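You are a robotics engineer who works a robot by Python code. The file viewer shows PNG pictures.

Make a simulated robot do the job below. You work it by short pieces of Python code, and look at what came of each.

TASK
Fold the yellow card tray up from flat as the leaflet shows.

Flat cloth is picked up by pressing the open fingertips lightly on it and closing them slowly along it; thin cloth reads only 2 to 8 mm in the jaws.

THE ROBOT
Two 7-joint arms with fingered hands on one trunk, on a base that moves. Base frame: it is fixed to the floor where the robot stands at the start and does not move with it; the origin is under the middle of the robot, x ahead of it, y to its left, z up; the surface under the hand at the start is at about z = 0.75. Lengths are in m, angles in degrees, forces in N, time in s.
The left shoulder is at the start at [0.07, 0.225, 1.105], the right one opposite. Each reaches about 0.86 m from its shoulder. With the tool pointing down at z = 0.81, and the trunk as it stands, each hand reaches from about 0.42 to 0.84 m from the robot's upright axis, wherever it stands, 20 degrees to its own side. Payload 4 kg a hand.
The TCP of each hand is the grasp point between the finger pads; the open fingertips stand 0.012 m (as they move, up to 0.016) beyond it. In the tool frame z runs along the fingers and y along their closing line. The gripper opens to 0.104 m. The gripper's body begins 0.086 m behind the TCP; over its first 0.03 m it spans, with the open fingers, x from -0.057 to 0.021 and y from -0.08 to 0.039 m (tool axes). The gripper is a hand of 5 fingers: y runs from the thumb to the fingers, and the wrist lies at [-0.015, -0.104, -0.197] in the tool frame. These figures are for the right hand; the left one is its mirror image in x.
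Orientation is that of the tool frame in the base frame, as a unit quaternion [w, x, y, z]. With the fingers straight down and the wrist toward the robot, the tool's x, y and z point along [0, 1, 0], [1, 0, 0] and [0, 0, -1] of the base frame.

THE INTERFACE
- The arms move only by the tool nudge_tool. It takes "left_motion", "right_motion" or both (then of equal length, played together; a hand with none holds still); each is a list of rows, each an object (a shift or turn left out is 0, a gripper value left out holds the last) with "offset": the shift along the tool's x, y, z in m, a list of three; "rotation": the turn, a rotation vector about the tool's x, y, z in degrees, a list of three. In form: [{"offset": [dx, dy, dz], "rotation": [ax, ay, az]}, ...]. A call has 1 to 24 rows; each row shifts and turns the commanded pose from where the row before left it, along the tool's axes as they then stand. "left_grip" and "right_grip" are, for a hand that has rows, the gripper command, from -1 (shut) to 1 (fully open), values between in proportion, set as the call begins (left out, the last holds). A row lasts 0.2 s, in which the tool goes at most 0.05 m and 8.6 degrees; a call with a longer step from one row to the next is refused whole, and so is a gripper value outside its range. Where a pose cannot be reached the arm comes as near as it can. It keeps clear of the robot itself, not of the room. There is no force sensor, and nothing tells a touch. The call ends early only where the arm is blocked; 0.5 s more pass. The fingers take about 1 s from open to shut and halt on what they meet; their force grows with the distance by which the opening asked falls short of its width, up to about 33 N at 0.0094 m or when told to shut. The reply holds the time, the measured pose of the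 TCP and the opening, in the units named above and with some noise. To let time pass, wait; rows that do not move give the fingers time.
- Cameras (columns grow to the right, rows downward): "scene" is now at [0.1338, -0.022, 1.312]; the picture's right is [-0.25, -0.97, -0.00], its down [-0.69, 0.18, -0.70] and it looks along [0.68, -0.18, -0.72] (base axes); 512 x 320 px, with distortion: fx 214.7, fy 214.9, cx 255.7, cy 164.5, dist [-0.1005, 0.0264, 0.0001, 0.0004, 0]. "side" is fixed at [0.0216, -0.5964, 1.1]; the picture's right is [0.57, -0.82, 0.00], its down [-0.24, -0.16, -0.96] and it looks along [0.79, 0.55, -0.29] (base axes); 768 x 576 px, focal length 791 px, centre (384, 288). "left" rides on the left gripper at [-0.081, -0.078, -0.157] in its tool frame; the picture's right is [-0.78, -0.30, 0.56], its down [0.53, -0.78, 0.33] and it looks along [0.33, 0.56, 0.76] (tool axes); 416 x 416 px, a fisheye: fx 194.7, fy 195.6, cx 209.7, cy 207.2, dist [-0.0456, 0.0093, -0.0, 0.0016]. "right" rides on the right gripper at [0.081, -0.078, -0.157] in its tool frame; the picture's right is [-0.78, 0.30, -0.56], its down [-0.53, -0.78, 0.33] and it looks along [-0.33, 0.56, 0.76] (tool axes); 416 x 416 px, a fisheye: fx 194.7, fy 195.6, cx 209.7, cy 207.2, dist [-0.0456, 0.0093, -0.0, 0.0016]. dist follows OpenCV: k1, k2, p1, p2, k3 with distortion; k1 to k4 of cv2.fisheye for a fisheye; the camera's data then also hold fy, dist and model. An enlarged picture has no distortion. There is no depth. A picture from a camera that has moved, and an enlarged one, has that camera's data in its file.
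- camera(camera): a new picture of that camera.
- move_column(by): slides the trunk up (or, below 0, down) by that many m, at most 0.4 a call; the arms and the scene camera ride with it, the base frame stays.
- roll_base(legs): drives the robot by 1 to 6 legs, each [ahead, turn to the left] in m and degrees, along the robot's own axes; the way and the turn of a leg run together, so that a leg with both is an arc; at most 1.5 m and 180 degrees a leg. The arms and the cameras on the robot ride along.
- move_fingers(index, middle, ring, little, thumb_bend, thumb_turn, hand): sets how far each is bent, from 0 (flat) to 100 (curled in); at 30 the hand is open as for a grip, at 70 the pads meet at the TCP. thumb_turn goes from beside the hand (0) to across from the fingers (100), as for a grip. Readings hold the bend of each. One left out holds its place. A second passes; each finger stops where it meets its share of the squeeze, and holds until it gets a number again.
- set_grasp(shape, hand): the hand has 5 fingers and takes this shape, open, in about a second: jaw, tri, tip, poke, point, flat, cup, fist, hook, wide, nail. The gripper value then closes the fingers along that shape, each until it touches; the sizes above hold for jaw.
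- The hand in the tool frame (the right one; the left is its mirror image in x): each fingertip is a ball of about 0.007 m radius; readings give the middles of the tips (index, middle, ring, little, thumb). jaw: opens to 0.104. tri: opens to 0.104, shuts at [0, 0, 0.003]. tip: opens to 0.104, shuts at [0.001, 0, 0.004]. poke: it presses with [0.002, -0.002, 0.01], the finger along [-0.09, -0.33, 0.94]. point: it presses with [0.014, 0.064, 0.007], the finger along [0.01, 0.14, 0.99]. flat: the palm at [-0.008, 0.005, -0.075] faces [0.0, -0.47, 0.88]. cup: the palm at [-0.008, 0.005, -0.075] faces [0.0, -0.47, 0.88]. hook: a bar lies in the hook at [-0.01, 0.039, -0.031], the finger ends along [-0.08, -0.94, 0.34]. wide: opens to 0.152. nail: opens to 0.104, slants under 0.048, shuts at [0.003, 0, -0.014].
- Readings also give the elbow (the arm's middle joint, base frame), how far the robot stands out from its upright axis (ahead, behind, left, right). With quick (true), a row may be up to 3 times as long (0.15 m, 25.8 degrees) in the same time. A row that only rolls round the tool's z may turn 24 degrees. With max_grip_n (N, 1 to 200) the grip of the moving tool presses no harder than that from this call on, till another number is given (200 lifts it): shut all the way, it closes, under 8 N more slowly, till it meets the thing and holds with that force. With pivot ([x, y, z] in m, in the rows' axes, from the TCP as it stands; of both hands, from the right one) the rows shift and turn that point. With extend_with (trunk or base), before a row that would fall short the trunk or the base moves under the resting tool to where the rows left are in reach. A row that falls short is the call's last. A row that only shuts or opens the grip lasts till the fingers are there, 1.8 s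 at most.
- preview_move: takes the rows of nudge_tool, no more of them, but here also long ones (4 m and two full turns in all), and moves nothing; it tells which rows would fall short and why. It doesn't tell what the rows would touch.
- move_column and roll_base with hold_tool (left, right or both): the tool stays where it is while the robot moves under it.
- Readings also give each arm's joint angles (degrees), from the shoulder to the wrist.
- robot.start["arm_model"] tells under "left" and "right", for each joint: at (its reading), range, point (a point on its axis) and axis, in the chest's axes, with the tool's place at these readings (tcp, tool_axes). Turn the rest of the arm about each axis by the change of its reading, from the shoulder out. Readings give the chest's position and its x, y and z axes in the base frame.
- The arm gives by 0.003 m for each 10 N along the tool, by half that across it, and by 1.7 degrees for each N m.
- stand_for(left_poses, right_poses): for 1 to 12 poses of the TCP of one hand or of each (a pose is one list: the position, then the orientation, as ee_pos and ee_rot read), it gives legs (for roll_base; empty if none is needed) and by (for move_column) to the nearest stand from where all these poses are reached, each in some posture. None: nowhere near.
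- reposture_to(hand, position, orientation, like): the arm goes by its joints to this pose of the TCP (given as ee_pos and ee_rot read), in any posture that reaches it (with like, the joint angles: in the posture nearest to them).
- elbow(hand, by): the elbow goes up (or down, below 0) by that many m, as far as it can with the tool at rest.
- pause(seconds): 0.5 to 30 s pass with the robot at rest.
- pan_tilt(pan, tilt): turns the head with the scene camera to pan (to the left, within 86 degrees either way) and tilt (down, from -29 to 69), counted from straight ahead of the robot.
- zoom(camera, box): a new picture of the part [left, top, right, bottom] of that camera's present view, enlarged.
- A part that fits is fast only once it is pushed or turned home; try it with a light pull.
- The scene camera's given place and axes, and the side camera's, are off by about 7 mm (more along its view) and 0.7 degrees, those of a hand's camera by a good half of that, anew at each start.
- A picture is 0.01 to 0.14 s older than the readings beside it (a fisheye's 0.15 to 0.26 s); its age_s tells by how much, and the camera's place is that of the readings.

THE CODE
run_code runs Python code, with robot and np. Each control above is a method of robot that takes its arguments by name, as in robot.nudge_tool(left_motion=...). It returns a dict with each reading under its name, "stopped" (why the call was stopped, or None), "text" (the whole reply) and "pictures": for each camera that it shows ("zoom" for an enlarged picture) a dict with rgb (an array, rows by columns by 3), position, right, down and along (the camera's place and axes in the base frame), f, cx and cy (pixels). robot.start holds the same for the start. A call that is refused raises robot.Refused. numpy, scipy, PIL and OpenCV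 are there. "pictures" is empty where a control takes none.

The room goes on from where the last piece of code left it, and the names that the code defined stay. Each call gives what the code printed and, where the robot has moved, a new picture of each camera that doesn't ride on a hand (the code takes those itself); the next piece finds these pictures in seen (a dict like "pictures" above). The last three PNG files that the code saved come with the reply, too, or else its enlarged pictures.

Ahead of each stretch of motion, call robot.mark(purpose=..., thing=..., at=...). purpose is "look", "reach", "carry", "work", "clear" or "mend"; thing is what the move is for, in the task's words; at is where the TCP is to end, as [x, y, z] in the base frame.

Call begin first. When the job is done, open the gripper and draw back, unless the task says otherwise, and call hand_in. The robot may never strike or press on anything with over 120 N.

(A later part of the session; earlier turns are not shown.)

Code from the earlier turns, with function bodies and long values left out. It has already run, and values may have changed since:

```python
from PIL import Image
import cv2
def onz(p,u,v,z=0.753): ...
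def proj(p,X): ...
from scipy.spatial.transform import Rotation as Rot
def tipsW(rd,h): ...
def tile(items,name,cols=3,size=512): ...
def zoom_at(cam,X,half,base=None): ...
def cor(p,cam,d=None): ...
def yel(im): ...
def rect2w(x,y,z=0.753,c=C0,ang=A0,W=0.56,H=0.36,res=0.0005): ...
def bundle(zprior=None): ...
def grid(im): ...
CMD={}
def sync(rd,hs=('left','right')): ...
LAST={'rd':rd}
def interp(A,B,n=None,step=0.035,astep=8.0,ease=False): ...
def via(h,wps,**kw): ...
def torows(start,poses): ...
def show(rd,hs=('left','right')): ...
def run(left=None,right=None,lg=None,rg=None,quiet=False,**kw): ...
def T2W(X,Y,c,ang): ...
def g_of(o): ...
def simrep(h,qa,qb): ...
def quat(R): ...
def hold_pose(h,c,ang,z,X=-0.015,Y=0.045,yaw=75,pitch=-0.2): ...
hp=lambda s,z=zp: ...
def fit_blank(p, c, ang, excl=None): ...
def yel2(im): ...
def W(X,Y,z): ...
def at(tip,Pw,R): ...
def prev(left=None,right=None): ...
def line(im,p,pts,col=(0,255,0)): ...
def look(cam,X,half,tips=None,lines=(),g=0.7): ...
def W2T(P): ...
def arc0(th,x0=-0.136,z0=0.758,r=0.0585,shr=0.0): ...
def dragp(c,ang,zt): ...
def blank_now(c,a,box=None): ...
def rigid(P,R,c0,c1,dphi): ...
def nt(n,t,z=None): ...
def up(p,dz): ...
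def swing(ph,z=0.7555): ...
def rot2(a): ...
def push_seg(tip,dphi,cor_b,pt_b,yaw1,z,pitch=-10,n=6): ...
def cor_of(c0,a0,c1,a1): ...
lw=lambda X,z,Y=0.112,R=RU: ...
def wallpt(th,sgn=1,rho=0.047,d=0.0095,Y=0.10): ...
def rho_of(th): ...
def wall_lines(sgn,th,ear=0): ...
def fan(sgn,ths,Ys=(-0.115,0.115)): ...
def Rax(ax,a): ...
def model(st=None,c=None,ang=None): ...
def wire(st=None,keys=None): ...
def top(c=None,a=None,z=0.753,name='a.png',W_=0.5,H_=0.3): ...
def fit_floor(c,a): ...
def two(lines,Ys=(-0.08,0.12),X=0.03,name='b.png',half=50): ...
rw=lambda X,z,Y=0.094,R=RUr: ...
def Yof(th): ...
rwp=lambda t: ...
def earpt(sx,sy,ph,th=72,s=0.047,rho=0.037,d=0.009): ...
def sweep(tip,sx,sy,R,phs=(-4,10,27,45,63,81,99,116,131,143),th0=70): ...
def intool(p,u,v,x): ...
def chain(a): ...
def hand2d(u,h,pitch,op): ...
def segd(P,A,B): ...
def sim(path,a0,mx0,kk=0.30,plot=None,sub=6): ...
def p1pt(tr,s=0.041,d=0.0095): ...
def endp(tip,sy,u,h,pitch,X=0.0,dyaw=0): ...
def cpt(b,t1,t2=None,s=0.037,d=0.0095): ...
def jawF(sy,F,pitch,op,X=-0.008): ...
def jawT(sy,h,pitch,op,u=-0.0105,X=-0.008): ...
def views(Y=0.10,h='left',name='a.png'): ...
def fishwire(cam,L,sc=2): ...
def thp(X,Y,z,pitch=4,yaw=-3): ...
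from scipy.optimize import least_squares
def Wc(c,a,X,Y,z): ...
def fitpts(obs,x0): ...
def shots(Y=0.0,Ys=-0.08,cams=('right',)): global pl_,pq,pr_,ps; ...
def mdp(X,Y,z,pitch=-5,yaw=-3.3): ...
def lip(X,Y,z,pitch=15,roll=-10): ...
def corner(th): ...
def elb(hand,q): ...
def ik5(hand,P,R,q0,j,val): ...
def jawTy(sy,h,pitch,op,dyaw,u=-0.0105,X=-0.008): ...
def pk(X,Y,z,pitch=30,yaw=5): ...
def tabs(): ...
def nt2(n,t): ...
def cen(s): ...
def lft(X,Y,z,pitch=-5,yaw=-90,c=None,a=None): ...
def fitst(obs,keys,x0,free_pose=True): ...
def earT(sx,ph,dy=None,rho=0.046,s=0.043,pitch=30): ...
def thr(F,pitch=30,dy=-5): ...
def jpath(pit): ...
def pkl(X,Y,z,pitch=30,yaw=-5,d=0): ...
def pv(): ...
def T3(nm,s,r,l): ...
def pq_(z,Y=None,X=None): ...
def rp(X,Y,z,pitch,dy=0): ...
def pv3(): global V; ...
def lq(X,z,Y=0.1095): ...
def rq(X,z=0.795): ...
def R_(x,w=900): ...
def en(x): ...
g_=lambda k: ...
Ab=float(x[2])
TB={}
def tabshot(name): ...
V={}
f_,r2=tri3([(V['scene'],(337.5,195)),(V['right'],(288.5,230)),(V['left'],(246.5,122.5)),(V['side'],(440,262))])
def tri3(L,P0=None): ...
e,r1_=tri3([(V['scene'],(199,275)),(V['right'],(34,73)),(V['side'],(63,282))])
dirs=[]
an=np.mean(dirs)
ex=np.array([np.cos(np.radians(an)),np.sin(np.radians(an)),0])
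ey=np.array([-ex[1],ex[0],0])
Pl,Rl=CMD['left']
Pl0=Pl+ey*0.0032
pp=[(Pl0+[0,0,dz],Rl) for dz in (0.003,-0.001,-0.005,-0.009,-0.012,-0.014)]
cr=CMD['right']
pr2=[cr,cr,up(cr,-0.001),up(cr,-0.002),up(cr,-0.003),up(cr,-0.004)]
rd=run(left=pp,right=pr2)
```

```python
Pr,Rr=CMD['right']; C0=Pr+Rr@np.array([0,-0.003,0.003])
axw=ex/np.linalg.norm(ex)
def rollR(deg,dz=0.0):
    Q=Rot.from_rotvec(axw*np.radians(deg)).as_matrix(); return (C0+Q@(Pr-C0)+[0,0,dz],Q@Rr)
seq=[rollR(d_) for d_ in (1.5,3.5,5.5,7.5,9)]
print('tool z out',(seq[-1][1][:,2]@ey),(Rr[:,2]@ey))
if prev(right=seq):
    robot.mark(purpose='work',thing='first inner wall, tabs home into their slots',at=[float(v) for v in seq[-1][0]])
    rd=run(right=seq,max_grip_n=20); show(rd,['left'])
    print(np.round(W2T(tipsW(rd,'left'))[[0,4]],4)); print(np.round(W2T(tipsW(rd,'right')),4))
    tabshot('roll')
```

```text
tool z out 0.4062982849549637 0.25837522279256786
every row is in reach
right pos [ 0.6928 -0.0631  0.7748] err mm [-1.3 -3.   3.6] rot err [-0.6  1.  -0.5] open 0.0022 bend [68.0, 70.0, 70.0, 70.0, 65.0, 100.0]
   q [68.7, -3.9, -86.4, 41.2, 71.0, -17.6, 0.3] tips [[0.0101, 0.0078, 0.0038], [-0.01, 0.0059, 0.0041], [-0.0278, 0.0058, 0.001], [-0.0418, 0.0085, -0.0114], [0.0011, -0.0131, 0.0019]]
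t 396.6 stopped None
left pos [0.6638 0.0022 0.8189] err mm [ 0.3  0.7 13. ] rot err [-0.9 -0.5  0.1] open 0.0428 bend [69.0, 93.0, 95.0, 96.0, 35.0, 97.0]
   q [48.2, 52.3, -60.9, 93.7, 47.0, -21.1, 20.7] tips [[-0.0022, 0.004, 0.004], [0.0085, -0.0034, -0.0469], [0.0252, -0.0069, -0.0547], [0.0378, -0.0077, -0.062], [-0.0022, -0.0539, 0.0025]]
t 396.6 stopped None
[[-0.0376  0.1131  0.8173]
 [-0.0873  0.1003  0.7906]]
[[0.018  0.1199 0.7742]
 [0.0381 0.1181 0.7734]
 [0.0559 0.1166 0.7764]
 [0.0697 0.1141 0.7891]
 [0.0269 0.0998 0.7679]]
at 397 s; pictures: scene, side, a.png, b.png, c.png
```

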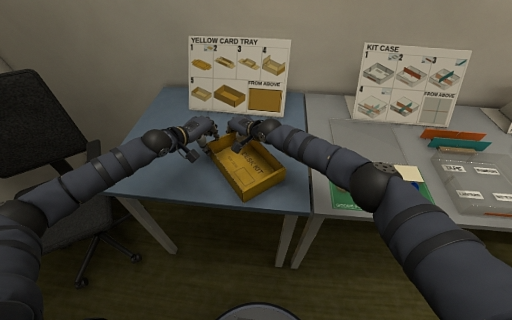

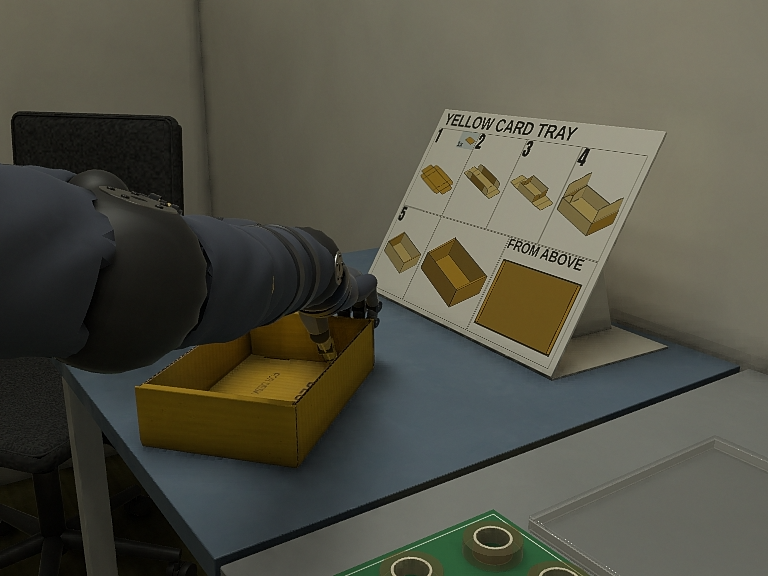

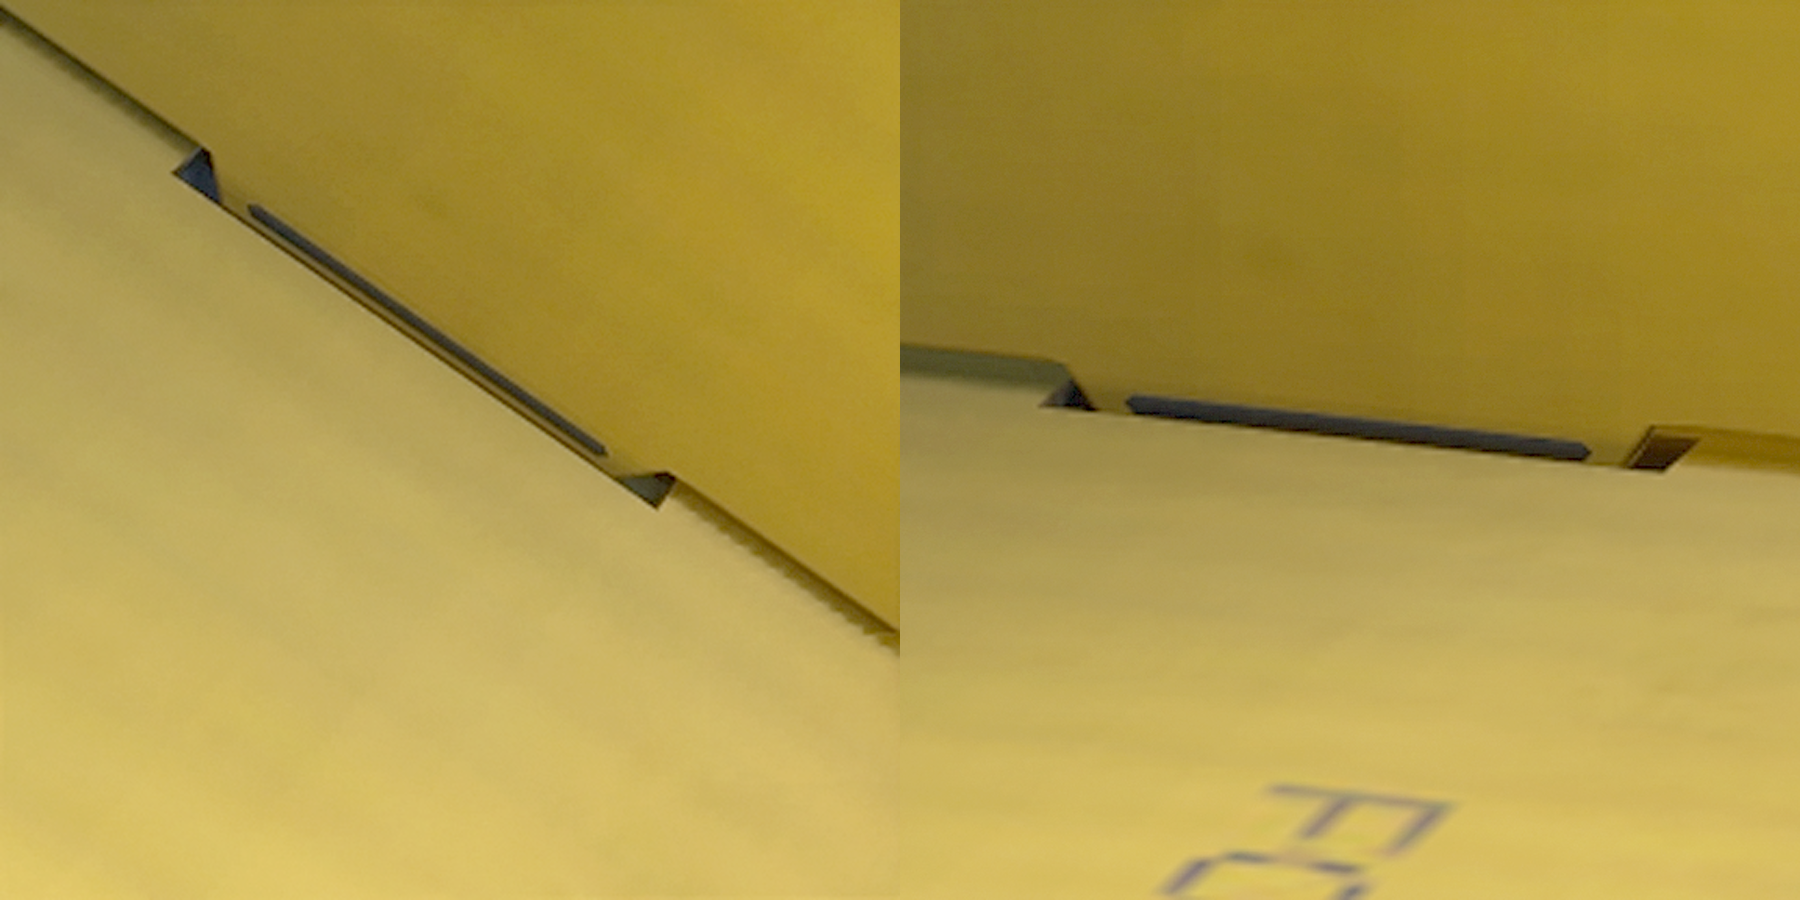

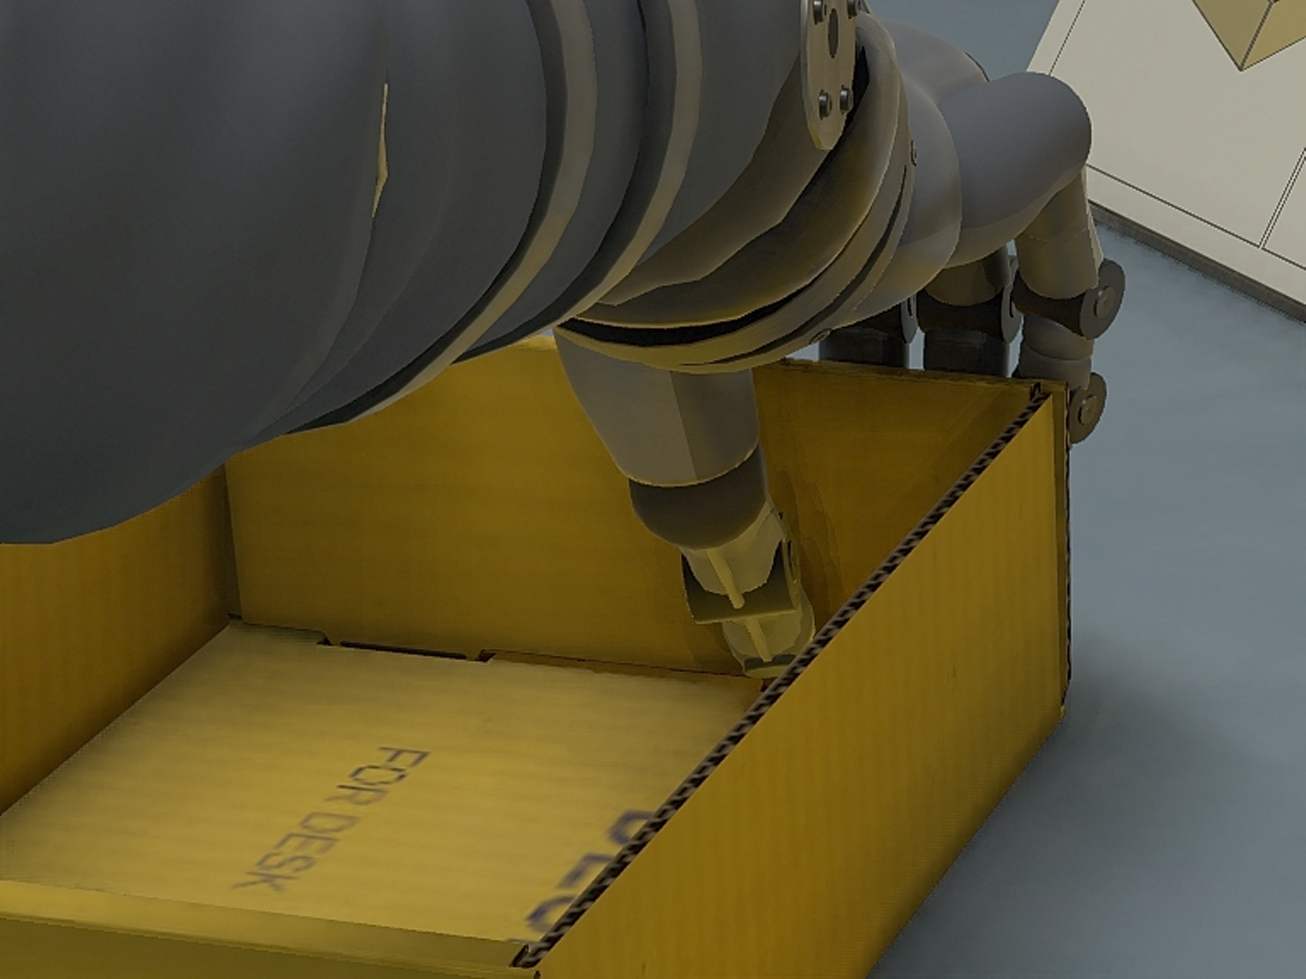

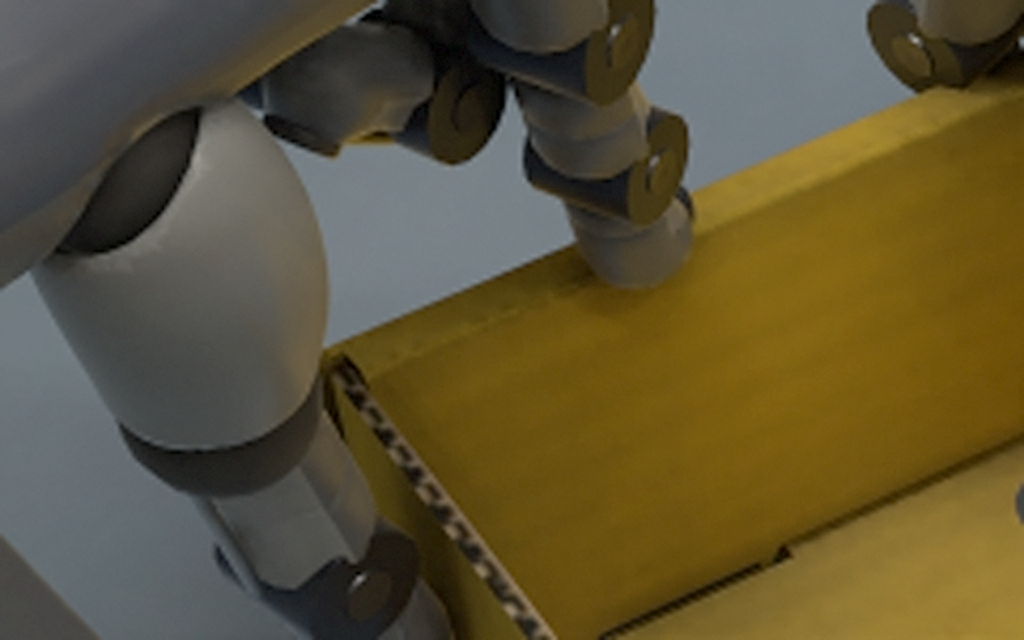

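```python
robot.mark(purpose='work',thing='first inner wall, tabs home into their slots',at=[float(v) for v in CMD['right'][0]])
rd=run(right=[CMD['right']]*2,max_grip_n=8); show(rd,['left'])
print(np.round(W2T(tipsW(rd,'left'))[[0,4]],4)); print(np.round(W2T(tipsW(rd,'right')),4))
tabshot('p8')
def crop_tab(n):
    a=TB[n][1].astype(float); g=a[...,0]-a[...,2]
    m=(cv2.GaussianBlur(g,(0,0),1.5)<8); n_,lab,st,cen=cv2.connectedComponentsWithStats(m.astype(np.uint8)); k=1+np.argmax(st[1:,2]); cx,cy=cen[k]
    M=np.float32([[1,0,260-cx],[0,1,50-cy]]); return cv2.warpAffine(TB[n][1],M,(520,100),flags=cv2.INTER_CUBIC)
Image.fromarray(en(cv2.resize(np.vstack([crop_tab(n) for n in ('free','pinch','press','roll','p8')]),None,fx=3,fy=3,interpolation=cv2.INTER_CUBIC))).save('b.png')
tile([en(cv2.resize(TB[n][0],(900,900),interpolation=cv2.INTER_CUBIC)) for n in ('roll','p8')],'a.png',2)
```

```text
right pos [ 0.6937 -0.0606  0.7746] err mm [-0.4 -0.5  3.4] rot err [-0.6  0.7 -0.3] open 0.0042 bend [69.0, 70.0, 70.0, 70.0, 65.0, 100.0]
   q [68.5, -3.9, -86.4, 41.3, 71.2, -17.3, -0.1] tips [[0.0067, 0.0081, 0.0038], [-0.0113, 0.0064, 0.0047], [-0.0279, 0.005, 0.001], [-0.0418, 0.0085, -0.0114], [-0.0017, -0.0131, 0.003]]
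t 397.5 stopped None
left pos [0.6636 0.0022 0.8188] err mm [ 0.1  0.7 12.9] rot err [-1.  -0.6  0.3] open 0.043 bend [69.0, 93.0, 95.0, 96.0, 35.0, 97.0]
   q [48.2, 52.1, -60.8, 93.6, 46.8, -21.3, 20.8] tips [[-0.0022, 0.004, 0.004], [0.0085, -0.0034, -0.0469], [0.0252, -0.0069, -0.0547], [0.0378, -0.0077, -0.062], [-0.0022, -0.0539, 0.0025]]
t 397.5 stopped None
[[-0.0376  0.113   0.8173]
 [-0.0873  0.0999  0.7904]]
[[0.0195 0.122  0.7742]
 [0.0375 0.1207 0.7729]
 [0.0541 0.1179 0.776 ]
 [0.0678 0.1161 0.789 ]
 [0.0279 0.1021 0.7667]]
at 397 s; pictures: scene, side, c.png, b.png, a.png
```

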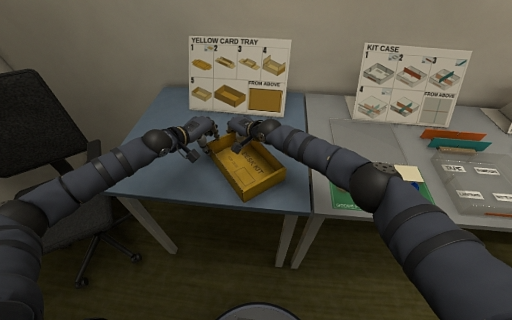

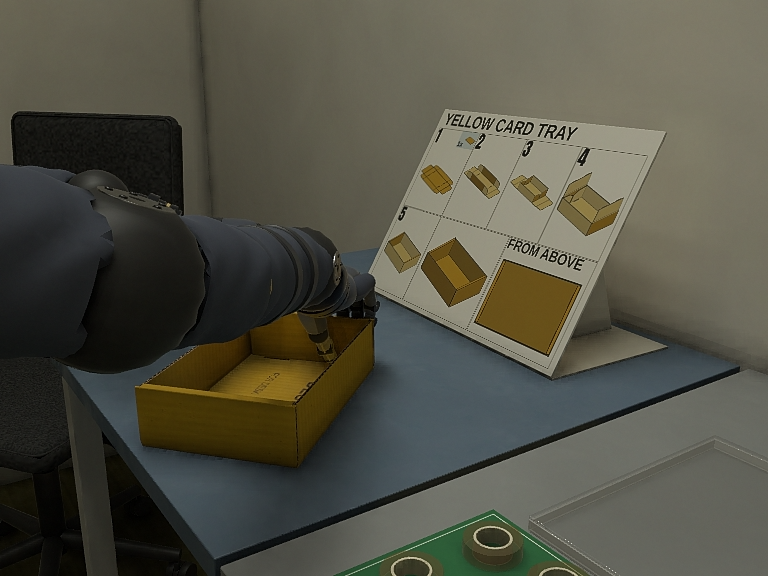

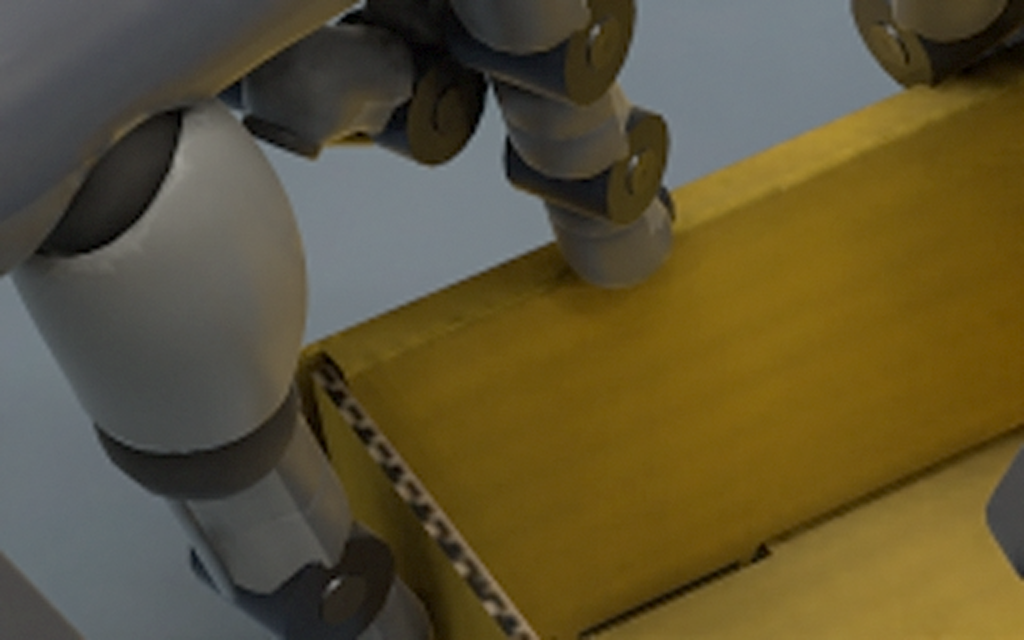

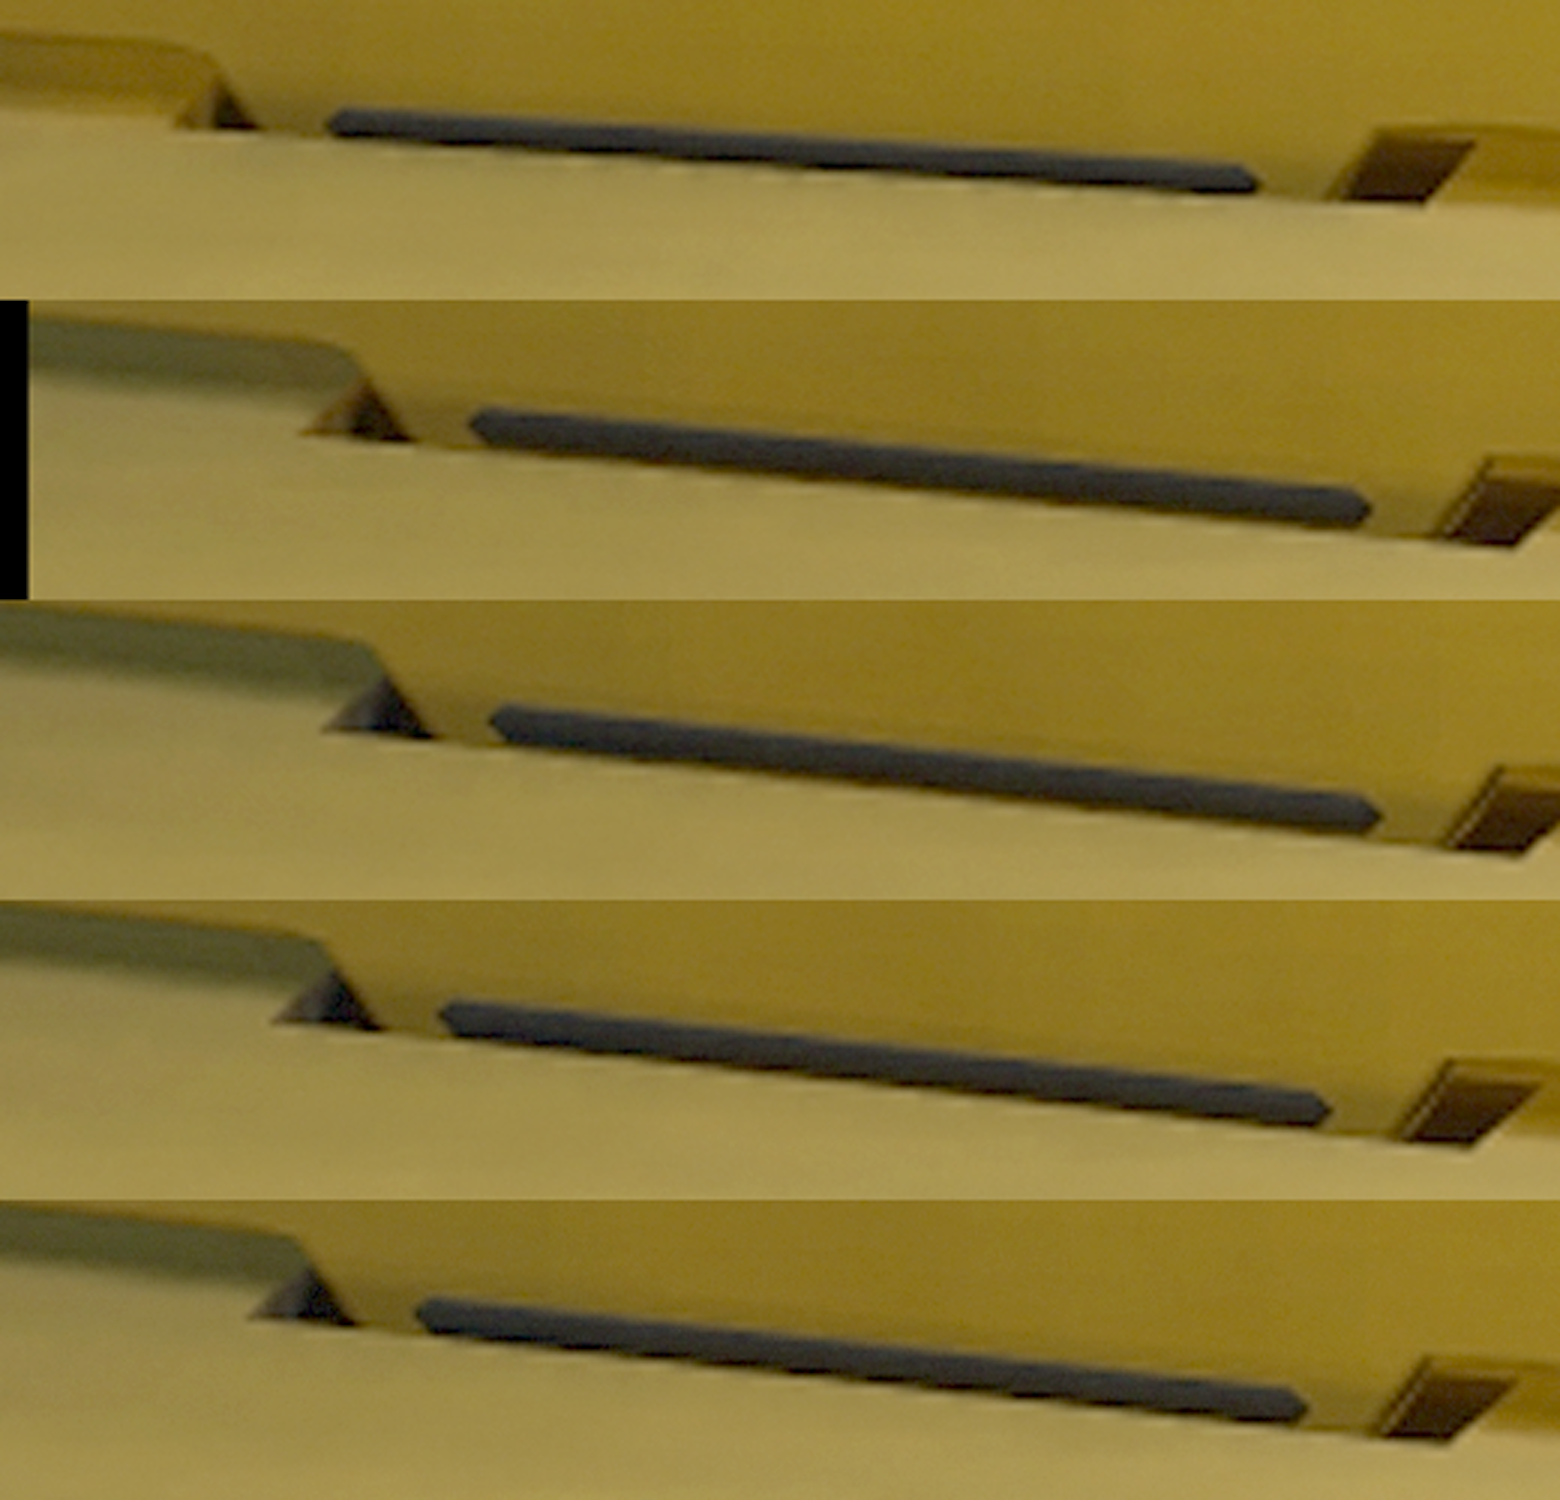

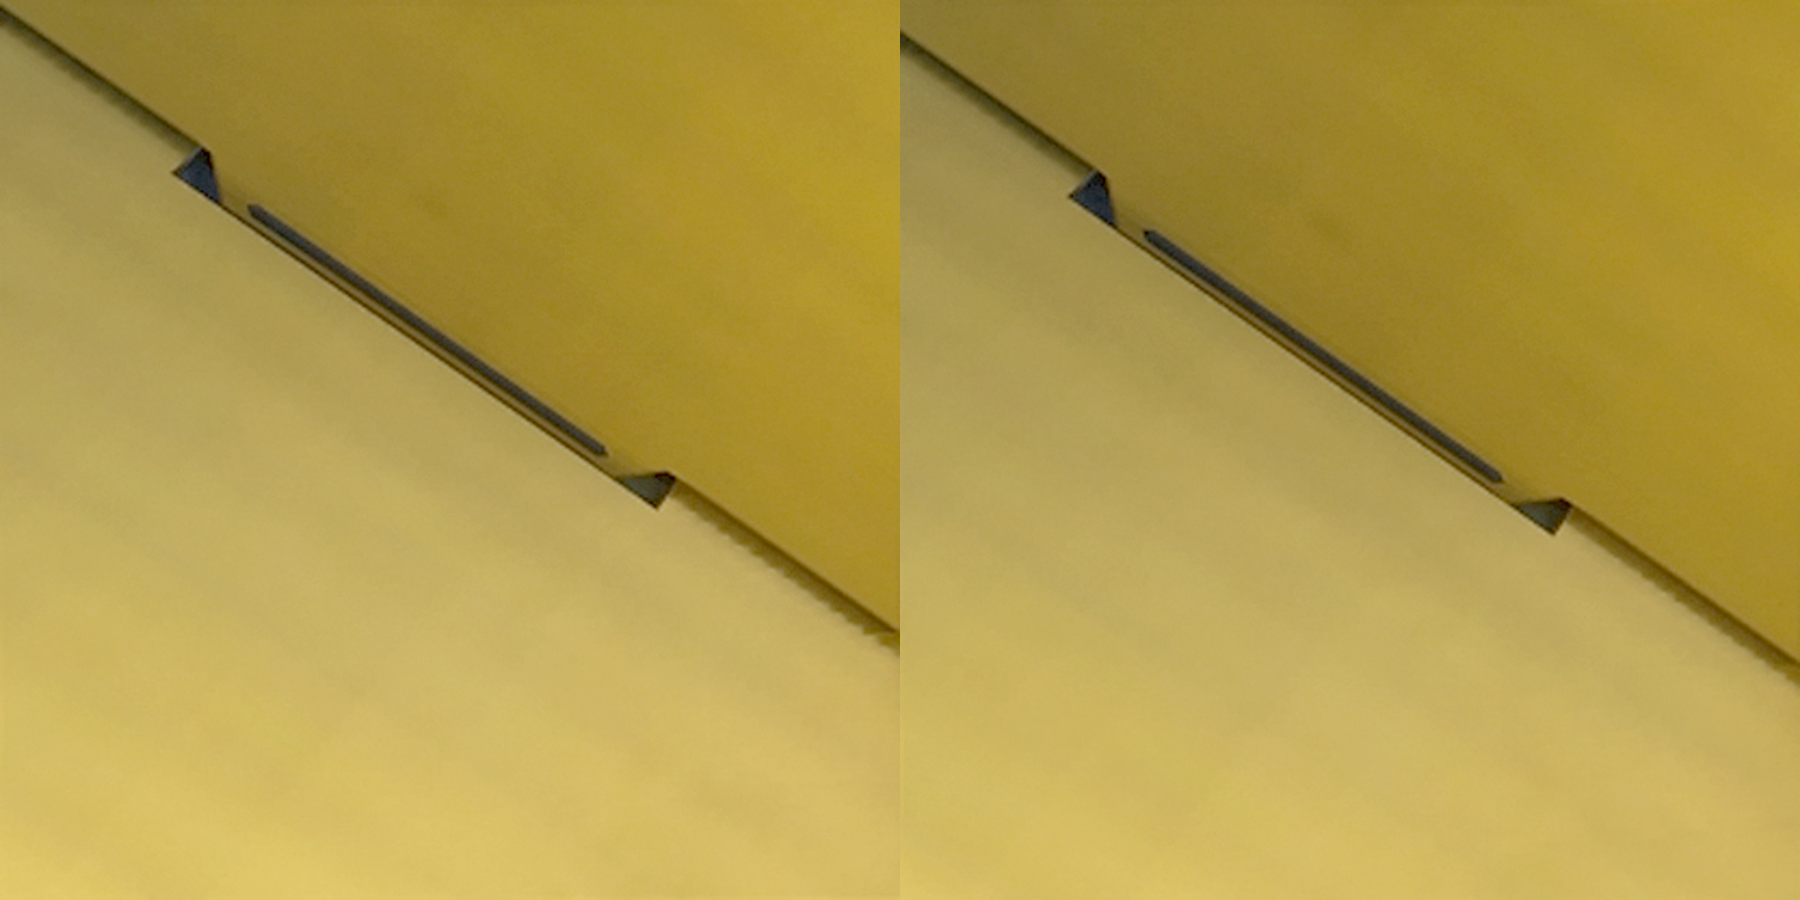

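```python
robot.mark(purpose='work',thing='first inner wall, tabs home into their slots',at=[float(v) for v in CMD['right'][0]])
rd=run(right=[rollR(6,0.002),rollR(3,0.004),rollR(0,0.005)],rg=g_of(0.03),max_grip_n=200); show(rd,['left'])
print(np.round(W2T(tipsW(rd,'left'))[[0,4]],4)); print(np.round(W2T(tipsW(rd,'right')),4))
tabshot('open')
Image.fromarray(en(cv2.resize(np.vstack([crop_tab(n) for n in ('free','p8','open')]),None,fx=3,fy=3,interpolation=cv2.INTER_CUBIC))).save('b.png')
tile([en(cv2.resize(TB[n][0],(900,900),interpolation=cv2.INTER_CUBIC)) for n in ('press','open')],'a.png',2)
```

```text
right pos [ 0.6945 -0.0607  0.7764] err mm [-0.2 -0.8  0.5] rot err [-0.1 -0.  -0.1] open 0.0313 bend [59.0, 58.0, 59.0, 59.0, 58.0, 100.0]
   q [71.0, -9.6, -84.0, 31.8, 80.2, -27.4, -10.1] tips [[0.0059, 0.0221, 0.0044], [-0.0111, 0.0222, 0.0033], [-0.0277, 0.0226, -0.0003], [-0.0418, 0.024, -0.0121], [-0.0003, -0.0232, 0.0034]]
t 399.2 stopped None
left pos [0.6615 0.0033 0.8185] err mm [-2.   1.8 12.6] rot err [-1.  -0.5  0.2] open 0.0446 bend [67.0, 93.0, 95.0, 96.0, 35.0, 97.0]
   q [48.2, 52.1, -60.9, 93.5, 46.8, -21.1, 20.7] tips [[-0.0018, 0.005, 0.0056], [0.0085, -0.0034, -0.0469], [0.0252, -0.0069, -0.0547], [0.0378, -0.0077, -0.062], [-0.0022, -0.0539, 0.0025]]
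t 399.2 stopped None
[[-0.0381  0.1123  0.816 ]
 [-0.0892  0.0986  0.7902]]
[[0.0208 0.1362 0.7779]
 [0.0378 0.136  0.779 ]
 [0.0544 0.1354 0.7826]
 [0.0684 0.1336 0.7944]
 [0.0269 0.0922 0.7671]]
at 399 s; pictures: scene, side, c.png, b.png, a.png
```

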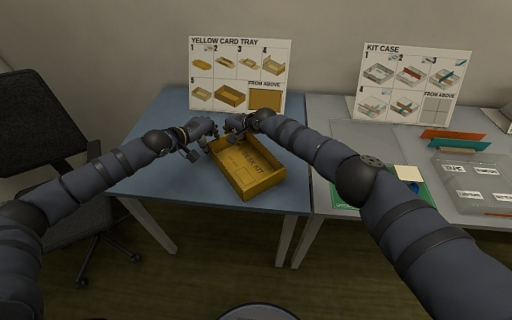

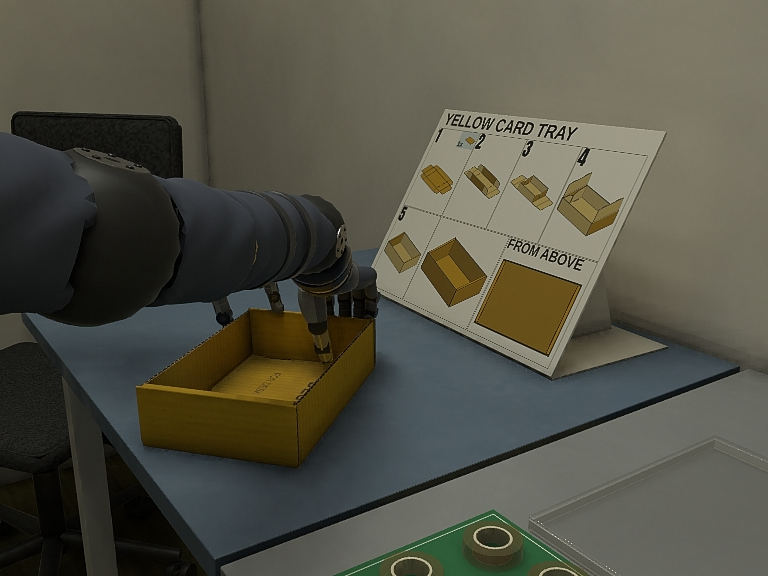

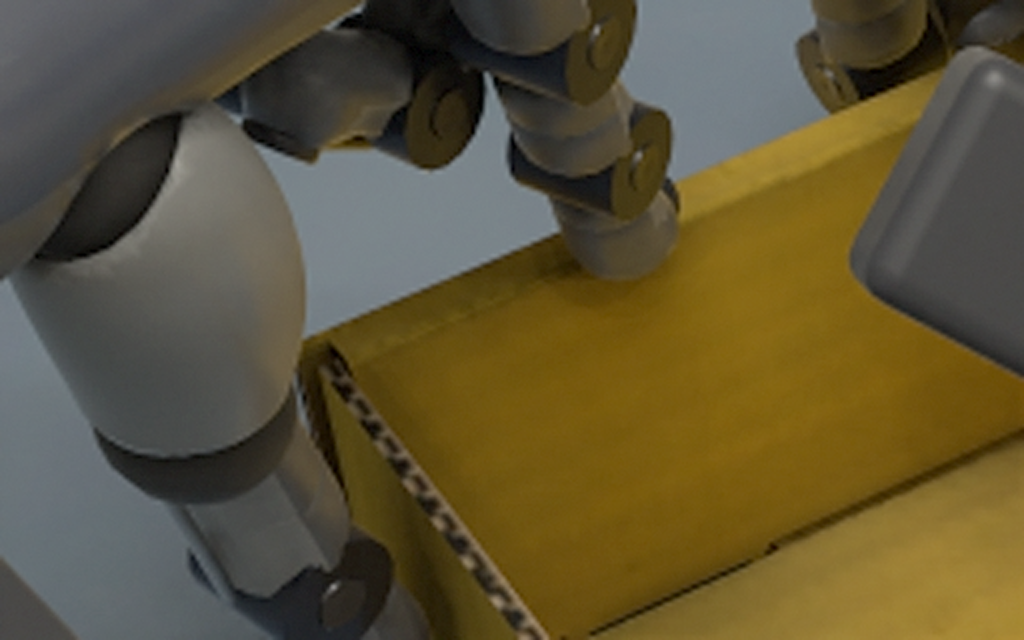

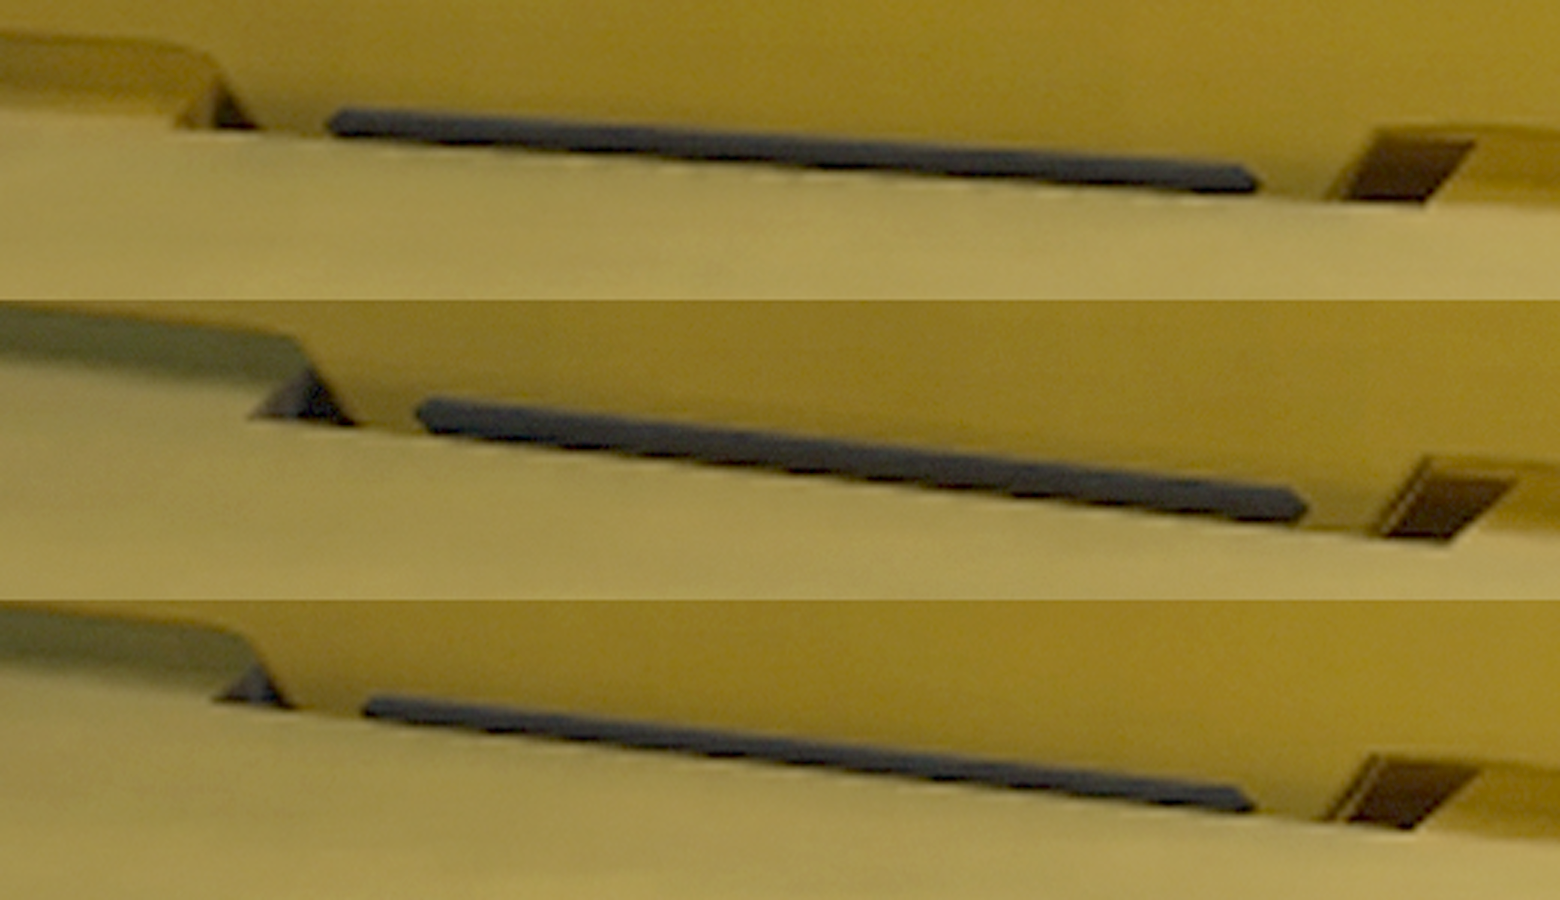

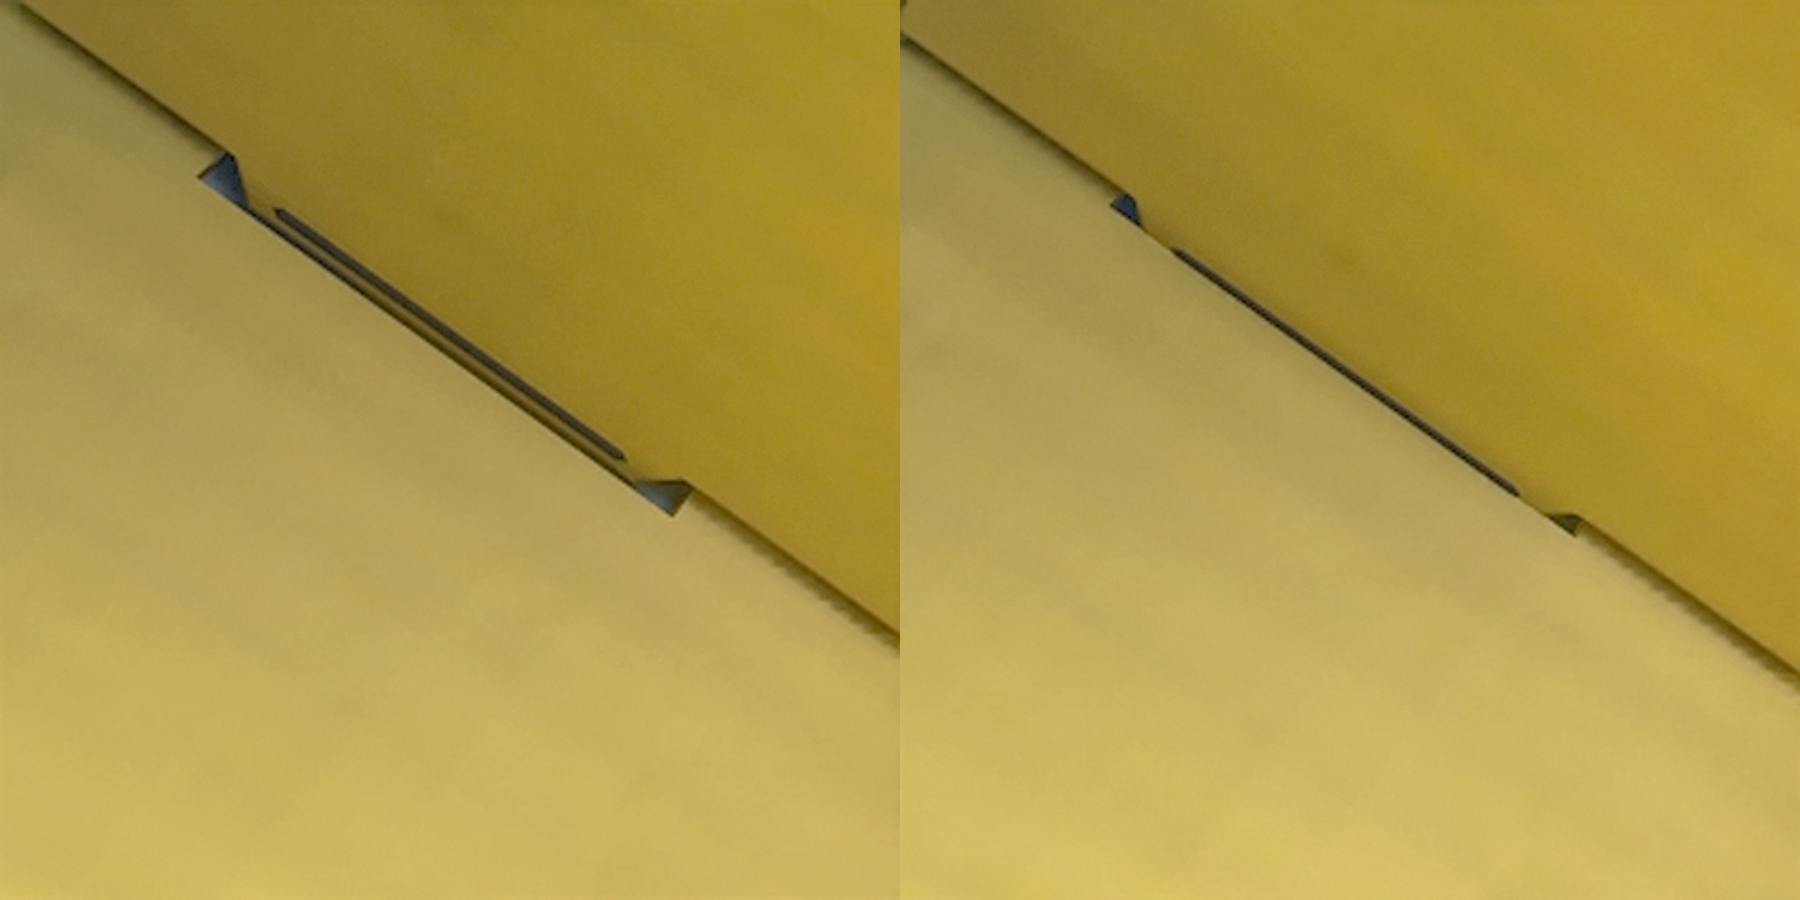

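```python
def ridge_views():
    global V
    V={}
    a=look('scene',W(-0.05,0.116,0.812),12); V['scene']=LAST['scene']; b=look('right',W(-0.05,0.116,0.812),36); V['right']=LAST['right']; c=look('left',W(-0.05,0.116,0.815),30); V['left']=LAST['left']; d=look('side',W(-0.05,0.116,0.812),30); V['side']=LAST['side']
    Image.fromarray(cv2.resize(a,None,fx=2,fy=2,interpolation=cv2.INTER_CUBIC)).save('a.png')
    tile([cv2.resize(b,(832,832),interpolation=cv2.INTER_CUBIC),cv2.resize(c,(832,832),interpolation=cv2.INTER_CUBIC)],'b.png',2)
    Image.fromarray(d).save('c.png')
ridge_views()
```

```text
at 399 s; pictures: a.png, b.png, c.png
```

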